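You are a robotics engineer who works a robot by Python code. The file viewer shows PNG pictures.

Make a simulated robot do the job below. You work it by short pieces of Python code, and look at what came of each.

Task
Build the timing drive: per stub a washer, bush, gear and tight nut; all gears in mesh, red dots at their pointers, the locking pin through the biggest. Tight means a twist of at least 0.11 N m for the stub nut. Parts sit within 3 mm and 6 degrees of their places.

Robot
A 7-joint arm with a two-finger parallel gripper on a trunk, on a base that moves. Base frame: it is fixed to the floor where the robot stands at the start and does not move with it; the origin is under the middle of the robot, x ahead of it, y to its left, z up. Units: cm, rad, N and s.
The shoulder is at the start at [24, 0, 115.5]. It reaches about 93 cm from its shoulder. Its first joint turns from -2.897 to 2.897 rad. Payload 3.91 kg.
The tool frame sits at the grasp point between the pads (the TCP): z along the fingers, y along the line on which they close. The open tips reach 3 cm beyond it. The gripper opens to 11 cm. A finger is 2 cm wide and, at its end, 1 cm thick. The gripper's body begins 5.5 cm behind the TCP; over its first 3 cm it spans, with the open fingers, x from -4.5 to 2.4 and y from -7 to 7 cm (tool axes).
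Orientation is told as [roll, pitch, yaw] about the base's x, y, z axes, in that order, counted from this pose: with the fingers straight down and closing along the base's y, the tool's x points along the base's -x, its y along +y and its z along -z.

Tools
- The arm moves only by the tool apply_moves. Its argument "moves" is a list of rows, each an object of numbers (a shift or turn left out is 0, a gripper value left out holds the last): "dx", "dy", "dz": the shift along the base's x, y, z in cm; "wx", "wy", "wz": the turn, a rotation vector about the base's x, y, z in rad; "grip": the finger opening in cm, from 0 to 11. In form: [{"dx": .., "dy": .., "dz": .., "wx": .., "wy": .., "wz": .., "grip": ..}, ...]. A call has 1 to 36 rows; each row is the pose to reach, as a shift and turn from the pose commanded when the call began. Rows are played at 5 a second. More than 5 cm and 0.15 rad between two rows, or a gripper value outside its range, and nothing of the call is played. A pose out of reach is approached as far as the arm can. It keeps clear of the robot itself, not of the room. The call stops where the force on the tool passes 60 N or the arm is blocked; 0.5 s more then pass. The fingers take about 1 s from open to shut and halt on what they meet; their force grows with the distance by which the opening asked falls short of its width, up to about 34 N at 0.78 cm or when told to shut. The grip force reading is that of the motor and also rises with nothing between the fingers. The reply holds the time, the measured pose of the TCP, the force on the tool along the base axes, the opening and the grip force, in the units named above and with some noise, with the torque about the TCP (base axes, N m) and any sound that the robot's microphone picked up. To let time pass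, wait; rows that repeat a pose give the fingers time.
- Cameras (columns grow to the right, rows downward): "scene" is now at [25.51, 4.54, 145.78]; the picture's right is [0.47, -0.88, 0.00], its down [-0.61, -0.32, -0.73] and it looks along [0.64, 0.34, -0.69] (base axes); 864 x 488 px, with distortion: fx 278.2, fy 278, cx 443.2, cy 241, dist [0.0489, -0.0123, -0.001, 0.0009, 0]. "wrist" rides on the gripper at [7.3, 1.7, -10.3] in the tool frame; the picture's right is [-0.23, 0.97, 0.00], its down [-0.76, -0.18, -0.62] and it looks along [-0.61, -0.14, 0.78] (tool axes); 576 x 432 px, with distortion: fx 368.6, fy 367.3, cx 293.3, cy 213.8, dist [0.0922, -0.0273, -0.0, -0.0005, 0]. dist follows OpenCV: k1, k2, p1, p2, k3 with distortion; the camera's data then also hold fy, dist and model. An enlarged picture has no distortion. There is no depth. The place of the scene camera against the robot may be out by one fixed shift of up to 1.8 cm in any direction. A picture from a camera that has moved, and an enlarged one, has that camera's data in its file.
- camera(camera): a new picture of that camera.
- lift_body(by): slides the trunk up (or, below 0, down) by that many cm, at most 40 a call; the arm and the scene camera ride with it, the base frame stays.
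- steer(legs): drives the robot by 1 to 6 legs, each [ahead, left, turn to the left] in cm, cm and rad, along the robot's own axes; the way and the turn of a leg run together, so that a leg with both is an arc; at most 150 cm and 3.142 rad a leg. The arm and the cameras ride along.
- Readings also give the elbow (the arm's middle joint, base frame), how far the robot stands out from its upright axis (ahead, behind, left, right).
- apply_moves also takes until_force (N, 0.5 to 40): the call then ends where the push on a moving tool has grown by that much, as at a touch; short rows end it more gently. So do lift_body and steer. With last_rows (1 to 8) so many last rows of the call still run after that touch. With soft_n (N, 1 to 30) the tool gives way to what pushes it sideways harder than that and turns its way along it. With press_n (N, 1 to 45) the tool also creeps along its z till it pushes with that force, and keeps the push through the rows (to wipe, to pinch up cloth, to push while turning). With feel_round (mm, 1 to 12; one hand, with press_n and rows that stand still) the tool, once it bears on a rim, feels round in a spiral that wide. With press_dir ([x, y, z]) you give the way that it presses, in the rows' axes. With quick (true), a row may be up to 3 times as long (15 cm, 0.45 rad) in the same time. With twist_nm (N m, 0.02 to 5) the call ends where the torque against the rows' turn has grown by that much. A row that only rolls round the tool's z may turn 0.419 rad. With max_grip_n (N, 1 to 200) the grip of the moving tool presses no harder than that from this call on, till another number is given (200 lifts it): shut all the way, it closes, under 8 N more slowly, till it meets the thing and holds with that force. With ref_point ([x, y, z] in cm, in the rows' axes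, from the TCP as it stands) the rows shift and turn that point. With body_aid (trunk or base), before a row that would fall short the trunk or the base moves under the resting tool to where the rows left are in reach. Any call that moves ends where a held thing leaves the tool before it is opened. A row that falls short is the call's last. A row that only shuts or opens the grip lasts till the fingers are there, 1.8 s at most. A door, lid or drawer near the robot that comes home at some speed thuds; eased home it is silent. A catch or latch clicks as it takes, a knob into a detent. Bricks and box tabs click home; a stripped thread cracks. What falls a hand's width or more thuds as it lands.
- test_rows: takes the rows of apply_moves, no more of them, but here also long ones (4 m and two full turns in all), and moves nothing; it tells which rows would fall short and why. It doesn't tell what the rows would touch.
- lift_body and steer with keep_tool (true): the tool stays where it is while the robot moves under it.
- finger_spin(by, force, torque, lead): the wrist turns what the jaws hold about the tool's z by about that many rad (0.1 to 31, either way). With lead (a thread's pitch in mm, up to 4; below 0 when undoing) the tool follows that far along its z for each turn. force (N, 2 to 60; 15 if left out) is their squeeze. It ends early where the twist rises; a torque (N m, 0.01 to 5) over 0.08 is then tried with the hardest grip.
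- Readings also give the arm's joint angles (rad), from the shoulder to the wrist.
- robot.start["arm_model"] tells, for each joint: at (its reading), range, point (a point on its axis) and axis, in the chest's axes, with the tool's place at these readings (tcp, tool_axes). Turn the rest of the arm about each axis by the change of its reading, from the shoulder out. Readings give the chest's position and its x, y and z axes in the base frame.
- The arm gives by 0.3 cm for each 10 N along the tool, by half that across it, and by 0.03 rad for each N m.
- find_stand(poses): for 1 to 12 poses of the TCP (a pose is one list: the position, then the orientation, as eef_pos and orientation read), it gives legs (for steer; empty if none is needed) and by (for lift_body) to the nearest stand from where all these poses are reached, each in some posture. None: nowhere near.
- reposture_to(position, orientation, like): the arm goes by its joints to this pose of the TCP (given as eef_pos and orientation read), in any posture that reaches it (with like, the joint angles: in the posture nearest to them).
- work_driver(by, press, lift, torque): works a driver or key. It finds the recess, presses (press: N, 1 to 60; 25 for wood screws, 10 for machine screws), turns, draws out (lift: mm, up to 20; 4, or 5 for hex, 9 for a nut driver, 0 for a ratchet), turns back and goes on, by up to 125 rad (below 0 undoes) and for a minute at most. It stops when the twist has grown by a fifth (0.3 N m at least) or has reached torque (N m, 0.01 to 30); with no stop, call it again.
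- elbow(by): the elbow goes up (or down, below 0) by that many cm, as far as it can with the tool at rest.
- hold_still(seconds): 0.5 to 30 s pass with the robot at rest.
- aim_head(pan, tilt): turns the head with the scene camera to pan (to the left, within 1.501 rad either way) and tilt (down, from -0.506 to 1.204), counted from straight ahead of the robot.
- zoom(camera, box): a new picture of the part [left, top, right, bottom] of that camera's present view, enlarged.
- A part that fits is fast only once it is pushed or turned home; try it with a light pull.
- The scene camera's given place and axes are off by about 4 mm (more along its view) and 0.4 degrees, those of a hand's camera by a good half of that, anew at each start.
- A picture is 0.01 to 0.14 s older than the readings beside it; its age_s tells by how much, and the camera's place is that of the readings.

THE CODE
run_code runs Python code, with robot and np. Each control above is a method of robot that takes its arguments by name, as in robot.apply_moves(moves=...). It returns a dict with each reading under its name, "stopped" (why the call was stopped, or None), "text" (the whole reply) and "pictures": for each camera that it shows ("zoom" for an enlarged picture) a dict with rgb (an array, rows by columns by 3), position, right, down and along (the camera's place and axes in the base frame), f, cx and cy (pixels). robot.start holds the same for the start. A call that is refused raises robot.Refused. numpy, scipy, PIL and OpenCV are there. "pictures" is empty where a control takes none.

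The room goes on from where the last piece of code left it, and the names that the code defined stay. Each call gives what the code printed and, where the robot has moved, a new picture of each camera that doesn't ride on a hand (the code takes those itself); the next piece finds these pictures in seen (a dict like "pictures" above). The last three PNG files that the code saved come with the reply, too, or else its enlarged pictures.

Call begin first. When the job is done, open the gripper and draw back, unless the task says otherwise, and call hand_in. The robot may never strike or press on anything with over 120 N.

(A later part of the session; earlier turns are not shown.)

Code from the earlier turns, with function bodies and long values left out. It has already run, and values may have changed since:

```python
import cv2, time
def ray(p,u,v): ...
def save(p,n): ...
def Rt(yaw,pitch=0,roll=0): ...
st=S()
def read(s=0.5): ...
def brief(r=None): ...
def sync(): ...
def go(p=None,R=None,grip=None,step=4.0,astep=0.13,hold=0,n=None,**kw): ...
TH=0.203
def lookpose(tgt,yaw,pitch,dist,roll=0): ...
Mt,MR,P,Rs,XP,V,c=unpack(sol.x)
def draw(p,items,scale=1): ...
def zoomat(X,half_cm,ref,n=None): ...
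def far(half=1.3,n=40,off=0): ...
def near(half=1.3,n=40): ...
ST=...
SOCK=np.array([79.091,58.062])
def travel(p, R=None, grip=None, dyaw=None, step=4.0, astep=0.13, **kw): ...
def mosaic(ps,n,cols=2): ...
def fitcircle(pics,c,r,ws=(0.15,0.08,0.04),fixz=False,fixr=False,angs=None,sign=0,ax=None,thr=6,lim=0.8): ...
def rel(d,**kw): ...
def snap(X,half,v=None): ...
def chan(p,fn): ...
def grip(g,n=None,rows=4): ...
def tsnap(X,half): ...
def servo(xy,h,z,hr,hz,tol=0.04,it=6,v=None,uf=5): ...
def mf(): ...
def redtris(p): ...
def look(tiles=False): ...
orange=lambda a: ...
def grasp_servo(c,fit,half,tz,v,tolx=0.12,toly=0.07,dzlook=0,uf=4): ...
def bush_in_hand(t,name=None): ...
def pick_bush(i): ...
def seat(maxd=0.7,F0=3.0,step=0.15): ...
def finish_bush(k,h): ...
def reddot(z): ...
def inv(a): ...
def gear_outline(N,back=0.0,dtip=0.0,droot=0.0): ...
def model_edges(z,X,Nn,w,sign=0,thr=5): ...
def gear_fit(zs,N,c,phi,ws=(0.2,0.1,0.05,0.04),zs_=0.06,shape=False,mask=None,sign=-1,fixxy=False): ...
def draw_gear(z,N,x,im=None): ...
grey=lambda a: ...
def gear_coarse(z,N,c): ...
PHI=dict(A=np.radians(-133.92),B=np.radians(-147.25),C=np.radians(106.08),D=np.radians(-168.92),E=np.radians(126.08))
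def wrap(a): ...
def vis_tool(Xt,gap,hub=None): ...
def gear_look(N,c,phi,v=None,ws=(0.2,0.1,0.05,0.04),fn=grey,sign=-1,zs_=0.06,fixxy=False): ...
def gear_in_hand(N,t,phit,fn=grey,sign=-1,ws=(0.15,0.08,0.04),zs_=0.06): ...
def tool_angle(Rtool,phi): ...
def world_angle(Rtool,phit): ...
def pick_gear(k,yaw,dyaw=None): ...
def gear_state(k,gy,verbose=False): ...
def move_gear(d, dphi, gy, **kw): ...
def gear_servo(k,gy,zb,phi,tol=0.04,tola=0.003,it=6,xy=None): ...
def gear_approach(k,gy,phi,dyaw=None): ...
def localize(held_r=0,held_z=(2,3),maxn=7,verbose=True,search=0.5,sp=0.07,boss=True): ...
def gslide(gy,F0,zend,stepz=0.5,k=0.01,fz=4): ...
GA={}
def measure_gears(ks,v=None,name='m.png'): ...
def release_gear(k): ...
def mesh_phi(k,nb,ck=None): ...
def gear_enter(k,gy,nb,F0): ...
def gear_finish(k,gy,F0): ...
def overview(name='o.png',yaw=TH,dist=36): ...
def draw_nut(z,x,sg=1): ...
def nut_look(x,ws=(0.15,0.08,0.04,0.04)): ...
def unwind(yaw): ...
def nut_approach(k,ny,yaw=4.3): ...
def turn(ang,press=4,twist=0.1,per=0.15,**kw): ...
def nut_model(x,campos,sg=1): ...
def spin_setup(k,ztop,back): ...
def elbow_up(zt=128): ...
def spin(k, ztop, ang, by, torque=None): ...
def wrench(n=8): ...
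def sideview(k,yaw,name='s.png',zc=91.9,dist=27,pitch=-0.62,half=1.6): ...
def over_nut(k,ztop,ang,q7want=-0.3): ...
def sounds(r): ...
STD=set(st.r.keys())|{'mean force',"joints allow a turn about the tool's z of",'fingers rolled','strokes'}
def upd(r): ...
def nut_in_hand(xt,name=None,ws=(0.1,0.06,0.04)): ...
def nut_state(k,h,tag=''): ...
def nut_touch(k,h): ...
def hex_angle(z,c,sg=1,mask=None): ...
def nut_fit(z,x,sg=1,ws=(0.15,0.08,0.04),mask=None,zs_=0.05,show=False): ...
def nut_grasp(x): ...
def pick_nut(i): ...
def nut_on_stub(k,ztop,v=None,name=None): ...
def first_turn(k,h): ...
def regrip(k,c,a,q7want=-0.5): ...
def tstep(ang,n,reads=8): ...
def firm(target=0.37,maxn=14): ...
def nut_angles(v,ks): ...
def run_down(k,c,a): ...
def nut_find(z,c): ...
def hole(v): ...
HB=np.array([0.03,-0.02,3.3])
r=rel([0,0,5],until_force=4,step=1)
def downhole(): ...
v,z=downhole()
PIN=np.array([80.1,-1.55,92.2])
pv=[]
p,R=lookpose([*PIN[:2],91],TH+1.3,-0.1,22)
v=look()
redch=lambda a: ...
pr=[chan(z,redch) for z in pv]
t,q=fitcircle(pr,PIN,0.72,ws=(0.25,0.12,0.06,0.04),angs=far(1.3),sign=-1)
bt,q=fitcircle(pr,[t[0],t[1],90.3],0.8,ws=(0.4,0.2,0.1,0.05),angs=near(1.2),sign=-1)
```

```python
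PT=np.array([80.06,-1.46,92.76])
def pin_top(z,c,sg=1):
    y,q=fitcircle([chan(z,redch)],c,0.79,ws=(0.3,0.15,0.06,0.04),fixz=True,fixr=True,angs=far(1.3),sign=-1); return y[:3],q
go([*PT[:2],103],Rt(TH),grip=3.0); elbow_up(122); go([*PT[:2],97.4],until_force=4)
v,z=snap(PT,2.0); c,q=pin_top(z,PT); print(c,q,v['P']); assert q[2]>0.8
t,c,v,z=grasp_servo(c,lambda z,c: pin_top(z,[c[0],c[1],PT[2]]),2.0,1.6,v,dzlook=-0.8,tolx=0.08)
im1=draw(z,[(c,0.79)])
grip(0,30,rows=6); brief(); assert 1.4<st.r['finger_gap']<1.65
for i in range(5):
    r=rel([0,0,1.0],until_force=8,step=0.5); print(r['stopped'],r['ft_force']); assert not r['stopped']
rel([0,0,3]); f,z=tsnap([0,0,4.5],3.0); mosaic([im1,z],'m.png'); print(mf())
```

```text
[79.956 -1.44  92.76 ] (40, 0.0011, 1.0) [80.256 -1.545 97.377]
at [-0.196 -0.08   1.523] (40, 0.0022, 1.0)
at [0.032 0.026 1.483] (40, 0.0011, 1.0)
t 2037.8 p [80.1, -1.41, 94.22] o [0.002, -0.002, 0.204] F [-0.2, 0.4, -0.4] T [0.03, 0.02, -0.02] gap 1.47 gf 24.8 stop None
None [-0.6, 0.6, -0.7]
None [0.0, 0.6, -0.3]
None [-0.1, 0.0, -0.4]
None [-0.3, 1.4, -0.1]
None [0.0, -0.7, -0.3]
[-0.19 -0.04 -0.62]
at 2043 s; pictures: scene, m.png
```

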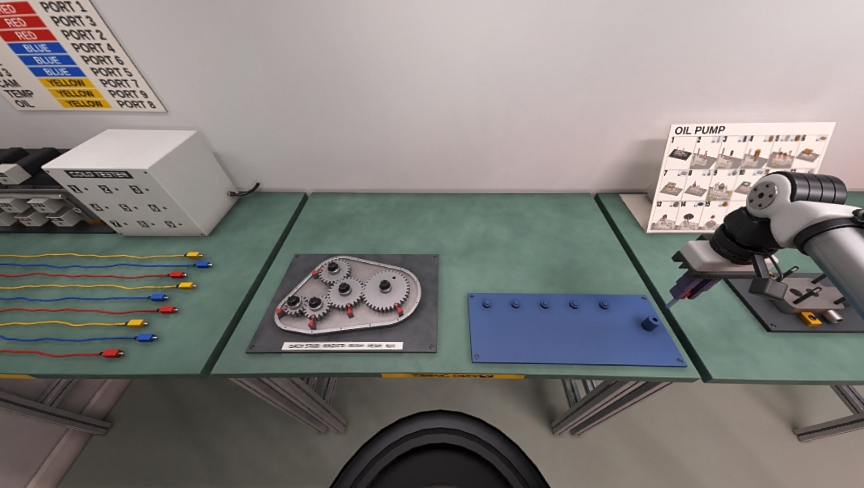

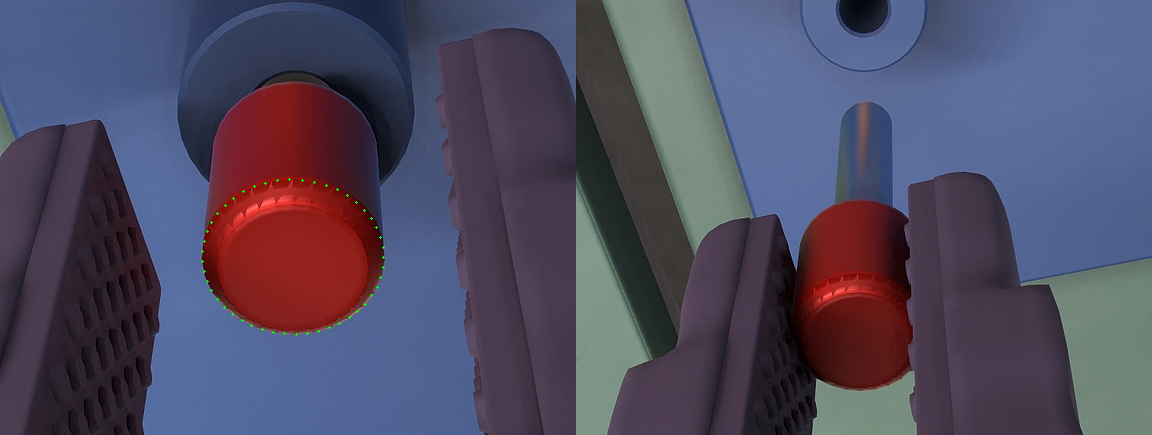

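```python
rel([0,0,3]); travel([92,40,105],Rt(TH+0.3))
f,z=tsnap([0,0,4.3],2.6)
hh,q=fitcircle([chan(z,redch)],[t[0],-0.02,t[2]],0.79,ws=(0.1,0.06,0.04),fixz=True,fixr=True,angs=far(0.7),sign=-1); print('head top',hh,q)
def on_axis(u,v_,xy,r):
    o,d=ray(z,u,v_); e=o[:2]-np.array(xy); e/=np.linalg.norm(e); tgt=np.array(xy)+r*e; s=((tgt-o[:2])@d[:2])/(d[:2]@d[:2]); return o+s*d
for zt in np.arange(6.4,7.8,0.2):
    y,q=fitcircle([z],[hh[0],hh[1],zt],0.4,ws=(0.08,0.05,0.03),fixz=True,angs=near(1.5),lim=0.15); print(round(zt,1),y,q)
for zt in np.arange(3.0,3.7,0.2):
    y,q=fitcircle([chan(z,redch)],[hh[0],hh[1],zt],0.79,ws=(0.08,0.05,0.03),fixz=True,fixr=True,angs=near(0.8),sign=-1,lim=0.15); print('hb',round(zt,1),y,q)
save(draw(z,[(hh[:3],0.79),([hh[0],hh[1],7.0],0.4)]),'m.png')
```

```text
head top [ 0.035 -0.011  1.483  0.79 ] (36, 0.002, 1.0)
6.4 [0.185 0.051 6.4   0.392] (9, 0.005, 0.78)
6.6 [0.185 0.075 6.6   0.366] (10, 0.0044, 0.9)
6.8 [0.185 0.079 6.8   0.367] (8, 0.0075, 0.75)
7.0 [0.185 0.045 7.    0.397] (19, 0.006, 1.0)
7.2 [0.133 0.035 7.2   0.39 ] (17, 0.0009, 1.0)
7.4 [0.053 0.013 7.4   0.394] (17, 0.0008, 1.0)
7.6 [-0.028 -0.008  7.6    0.399] (17, 0.0008, 1.0)
hb 3.0 [ 0.035 -0.011  3.     0.79 ] (0, 9, 0)
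hb 3.2 [ 0.074 -0.002  3.2    0.79 ] (40, 0.0014, 1.0)
hb 3.4 [-0.018 -0.027  3.4    0.79 ] (40, 0.0012, 1.0)
hb 3.6 [ 0.035 -0.011  3.6    0.79 ] (0, 9, 0)
at 2047 s; pictures: scene, m.png
```

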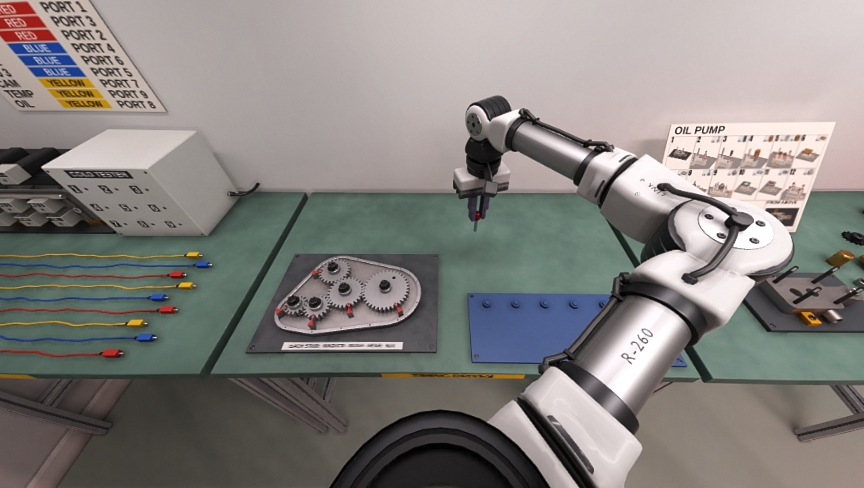

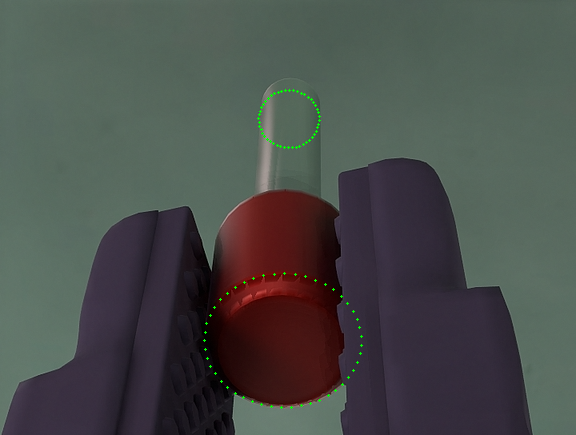

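```python
hp=np.array([0.035,0.005,7.65]); HO=SOCK+np.array([0.007,-0.04])
r=travel([*HO,105],Rt(np.radians(166))); assert not r['stopped']; elbow_up(124)
r=go([*HO,99.6],until_force=4); assert not r['stopped']
v=localize(0.8,(1.3,7.7)); hc,z=hole(v)
v=servo(HO,hp,90.75,0.8,(1.3,7.7),tol=0.04,it=7); hc,z=hole(v)
z=zoomat([*HO,90.6],1.4,v['fc']); tipw=v['P']+v['Rtool']@np.array([0.035,0.005,7.45])
mosaic([v['fc'],draw(z,[([*HO,90.23],0.427),(tipw,0.4)])],'m.png')
```

```text
loc thhhthh of 8 rms 0.0044 dP [-0.06  -0.006  0.108] dR [ 0.46  -0.236 -0.277] P [79.022 58.094 99.643] tilt [ 3.443 -1.467]
hole-socket [-0.005 -0.032] 0.42796926173186156 (40, 0.0017, 0.8)
  servo e [ 0.016 -0.044 -1.245]
  servo e [-0.002  0.037 -0.045]
hole-socket [-0.156  0.042] 0.5396345493613952 (11, 0.0087, 0.73)
at 2056 s; pictures: scene, m.png
```

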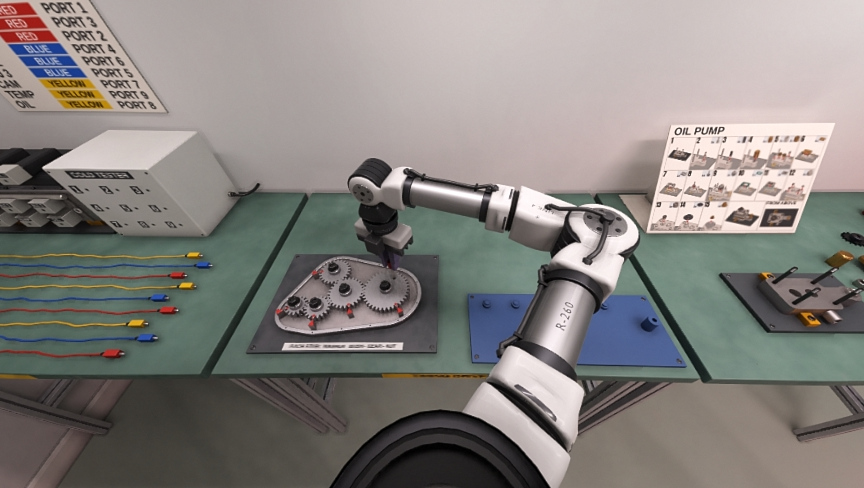

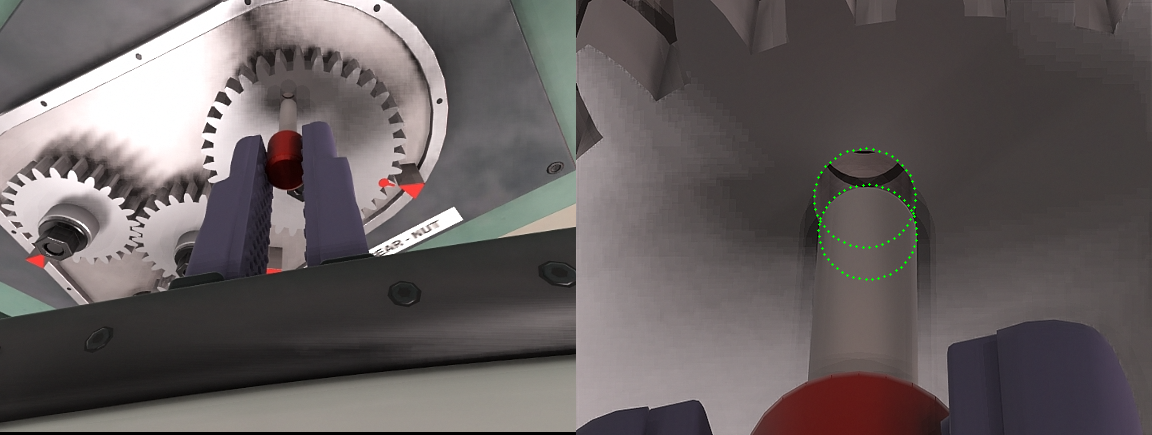

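```python
def pin_state(tag=''):
    v=localize(0.8,(1.3,7.7),verbose=False,maxn=5); b=v['P']+v['Rtool']@hp; F=np.array(st.r['mean force'])
    print(tag,'tip',b-[*SOCK,0],'F',F,v['nf']); return v,b,F
b=v['P']+v['Rtool']@hp
for i in range(22):
    r=rel([0,0,-0.25],until_force=5,step=0.125); v,b,F=pin_state('stop' if r['stopped'] else '')
    if r['stopped'] or F[2]>3: break
    if b[2]>90.3 and np.hypot(*(HO-b[:2]))>0.06: rel([*((HO-b[:2])*0.6),0])
    elif np.hypot(*F[:2])>1.5: rel([*np.clip(F[:2]*0.015,-0.06,0.06),0])
save(zoomat([*HO,91],2.2,v['fc']),'z.png')
```

```text
tip [ 0.04  -0.129 90.653] F [-0.39 -0.1   0.28] thhhh
 tip [ 0.028 -0.073 90.377] F [ 0.15  0.45 -0.27] thhhh
 tip [ 0.03  -0.075 90.114] F [-0.06  0.43 -0.39] thhhh
 tip [ 0.027 -0.084 89.856] F [-0.35 -0.16 -0.38] thhhh
 tip [ 0.025 -0.08  89.596] F [-0.18 -0.13 -0.34] thhhh
 tip [ 0.048 -0.083 89.399] F [-1.29  1.34  0.35] thhhh
 tip [ 0.047 -0.085 89.232] F [-0.13  0.88 -0.32] thhhh
 tip [ 0.049 -0.036 88.938] F [-0.09 -0.64 -0.38] thhhh
 tip [ 0.011 -0.033 88.665] F [-0.4  -0.63 -0.32] thhhh
 tip [ 0.027 -0.095 88.506] F [ 0.04  0.99 -0.5 ] thhhh
 tip [ 0.029 -0.026 88.202] F [-2.79  0.19  0.4 ] thhhh
 tip [ 0.028 -0.03  87.894] F [-0.16 -0.1  -0.39] hhhhh
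 tip [ 0.014 -0.041 87.723] F [2.19 2.54 0.99] hhhhh
 tip [ 0.012 -0.039 87.382] F [ 0.07  0.13 -0.47] hhhh
 tip [ 0.015 -0.04  87.235] F [ 2.36 -1.83  0.95] hhhh
 tip [ 0.011 -0.04  86.937] F [-0.17  0.08 -0.41] hhhh
 tip [ 0.01  -0.039 86.676] F [-0.14  0.09 -0.33] hhhh
EXTRA {'stopped in row 2': "the force on the tool changed by as much as was asked; the commanded pose now lies on the row's line, as far along as the tool got"}
stop tip [ 0.03  -0.028 86.77 ] F [-1.27 -0.53 -0.26] hhhh
at 2082 s; pictures: scene, z.png
```

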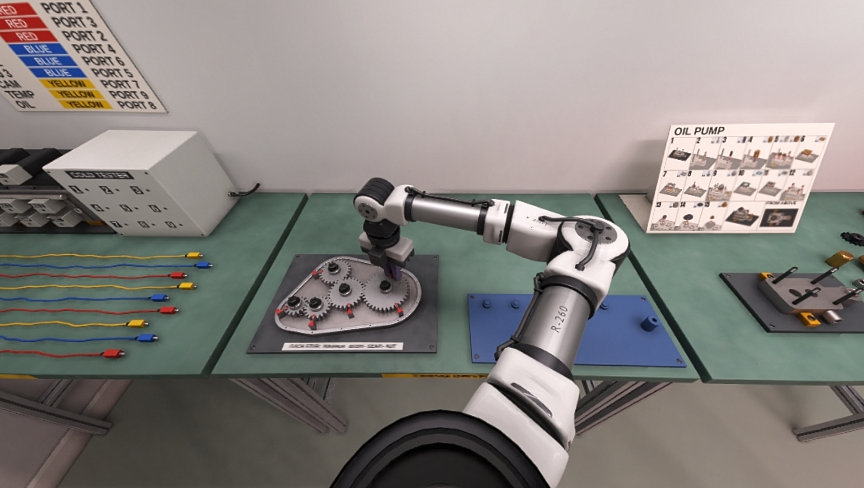

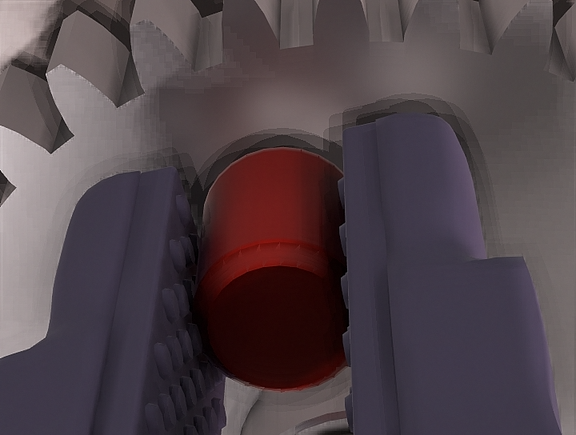

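```python
STD|={'stopped in row 1','stopped in row 2'}
for i in range(6):
    r=rel([0,0,-0.12],step=0.06); v,b,F=pin_state()
    if F[2]>8: break
rel([0,0,0.2]); v,b,F=pin_state('eased')
grip(2.8); r=rel([0,0,4],until_force=4,step=1); print(r['stopped']); rel([0,0,4])
v=localize(); z=zoomat([*SOCK,91.5],2.2,v['fc']); c,q=pin_top(z,[*SOCK,92.8]); o=z['position']; d=c-o; s=((SOCK-o[:2])@d[:2])/(d[:2]@d[:2]); print('head',o+s*d-[*SOCK,0],q); save(z,'z.png')
```

```text
tip [ 0.035 -0.025 86.759] F [-0.23  0.17  0.01] hhhh
 tip [ 0.034 -0.026 86.755] F [-0.19 -0.3  -0.12] hhhh
 tip [ 0.035 -0.023 86.622] F [-1.64 -2.77  2.32] hhhh
 tip [ 0.036 -0.018 86.62 ] F [-1.78 -0.98  4.8 ] hhhh
 tip [ 0.036 -0.014 86.62 ] F [-0.26 -0.8   6.39] hhhh
 tip [ 0.038 -0.013 86.618] F [-0.56 -0.77  8.58] hhhh
eased tip [ 0.037 -0.012 86.622] F [ 0.08 -0.24  4.5 ] hhhh
None
loc thhhthh of 9 rms 0.0031 dP [-0.042 -0.009  0.029] dR [-0.549 -0.875 -0.616] P [ 79.086  58.082 101.891] tilt [ 3.569 -2.039]
head [ 0.005  0.008 92.717] (40, 0.0012, 1.0)
at 2096 s; pictures: scene, z.png
```

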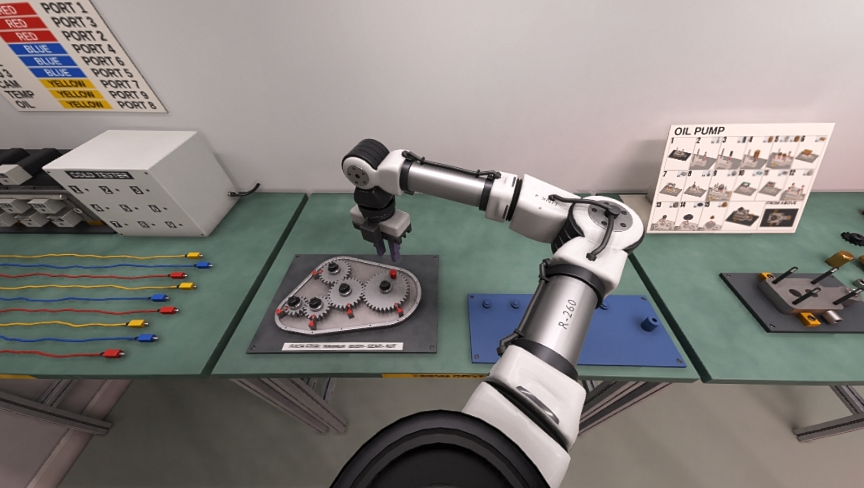

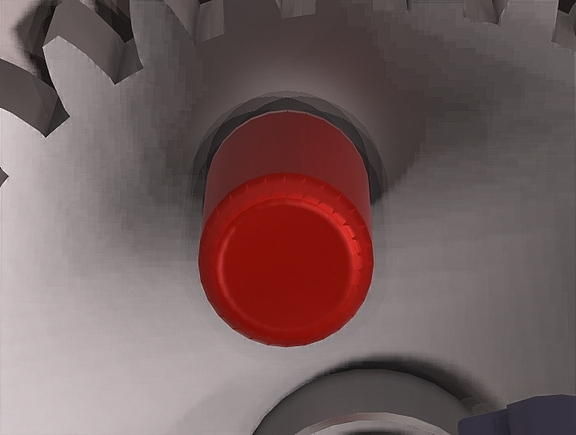

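```python
rel([0,0,5]); go(st.cp,Rt(TH+0.5)); GA['A'][3]=PHI['A']-np.radians(0.5)
v=overview(); nut_angles(v,'ABCDE')
v2,z=sideview('B',TH-0.1,name=None,dist=33,pitch=-0.5); zz=zoomat([72.5,68.5,90.5],9.0,v2['fc'])
save(cv2.resize(np.rot90(zz['rgb'],2),None,fx=1.6,fy=1.6),'s.png')
go(st.cp+[0,0,8],Rt(TH),grip=11); go([52,68,118],Rt(TH)); r=read(2); brief(); print(r['elbow'])
```

```text
loc ttttthhhh of 17 rms 0.0049 dP [0.031 0.026 0.01 ] dR [-0.509  1.492 -1.193] P [ 74.177  69.686 113.782] tilt [-399.312  -84.092]
A off [ 0.027 -0.041] z 90.235 deg -0.06 (321, 0.0028, 0.97)
B off [ 0.006 -0.019] z 90.231 deg 1.06 (282, 0.0029, 0.96)
C off [ 0.039 -0.023] z 90.223 deg -1.72 (239, 0.0034, 0.97)
D off [-0.041  0.002] z 90.221 deg -1.35 (196, 0.0017, 1.0)
E off [-0.012  0.038] z 90.219 deg -0.81 (156, 0.0021, 1.0)
A angle 59.0 was 59.0 at 1977.5 now 2103.2 1.46
B angle 19.0 was 18.3 at 1155 now 2103.2 1.51
C angle 1.5 was 1.0 at 1392.6 now 2103.2 1.41
D angle 43.5 was 43.5 at 1583.0 now 2103.2 1.67
E angle 55.0 was 55.0 at 1783.2 now 2103.2 1.78
[ 57.607  68.002 105.565]
WARN off target [-0.587  0.128 -0.222] time_s: 2105.9
eef_pos: [57.02, 68.13, 113.56]
orientation: [0.004, -0.506, 0.102]
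ft_force: [1.2, 1.3, -0.5]
ft_torque: [-0.03, 0.01, -0.02]
finger_gap: 9.02
gripper_force: 0.1
joint angles: [0.241, 2.047, -1.255, 2.356, 1.726, -1.758, 2.241]
elbow: [70.5, 39.41, 134.46]
joints allow a turn about the tool's z of: [0.698, -5.236]
trunk travel left (down, up): [-68.5, -0.2]
robot x, y, heading: [15.52, 32.74, 0.201]
stands out: [63.3, 34.0, 34.0, 34.0]
chest position: [29.14, 35.29, 116.9]
chest axes: [[0.9802, 0.1981, 0.0001], [-0.1981, 0.9802, -0.0001], [-0.0001, 0.0001, 1.0]]
head pan, tilt: [0.002, 0.801]
t 2115.4 p [51.76, 68.33, 117.67] o [-0.004, 0.005, 0.199] F [0.1, 0.0, 0.1] T [-0.02, -0.02, 0.01] gap 11.02 gf 0.1 stop None
[72.4, 39.41, 130.6]
at 2115 s; pictures: scene, o.png, s.png
```

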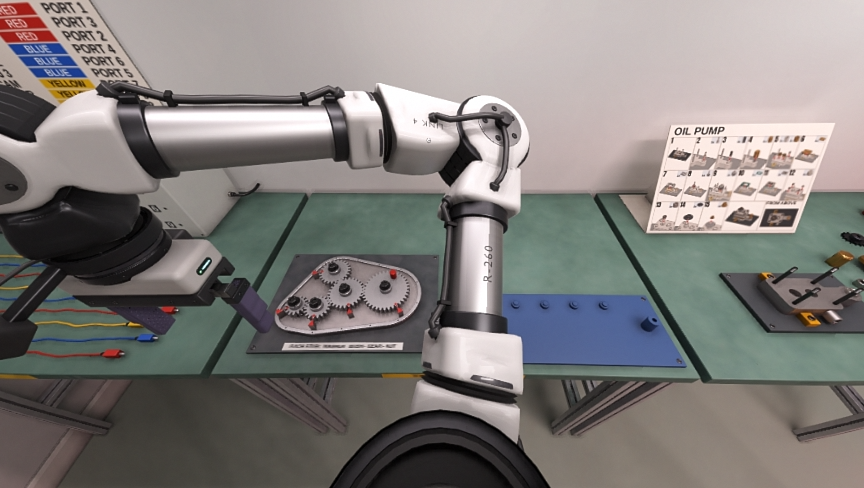

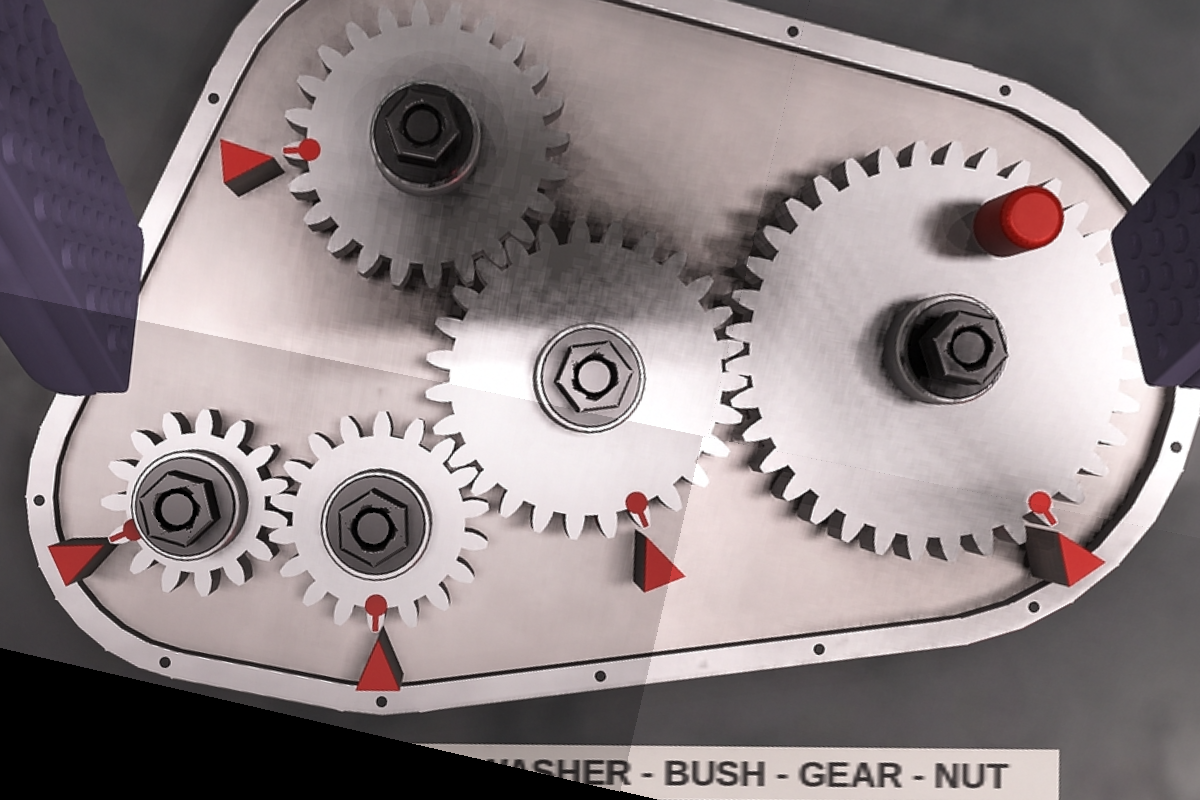

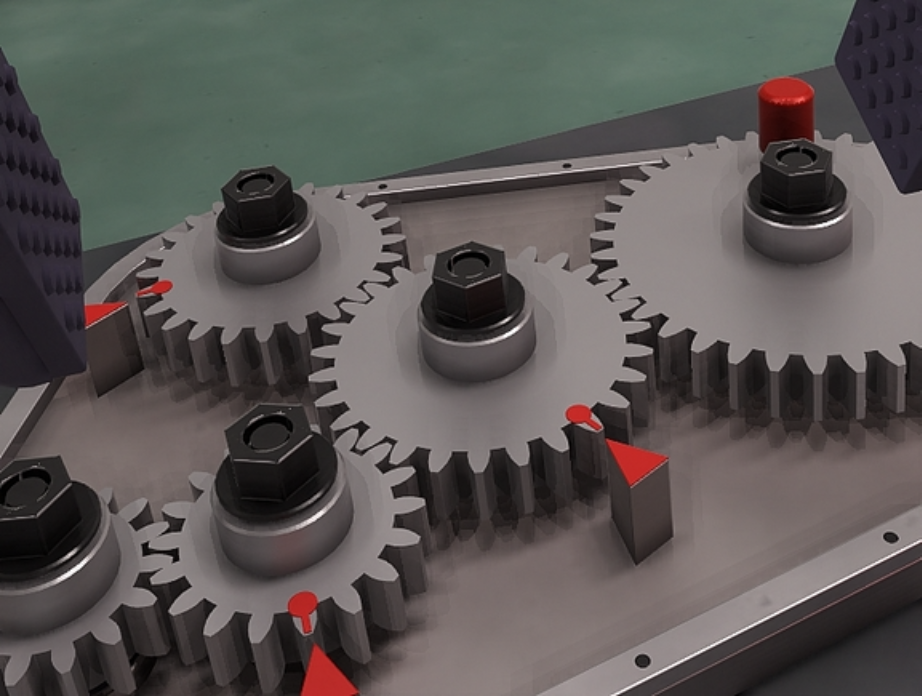

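Request:
hand_in()

```text
Handed in.
```

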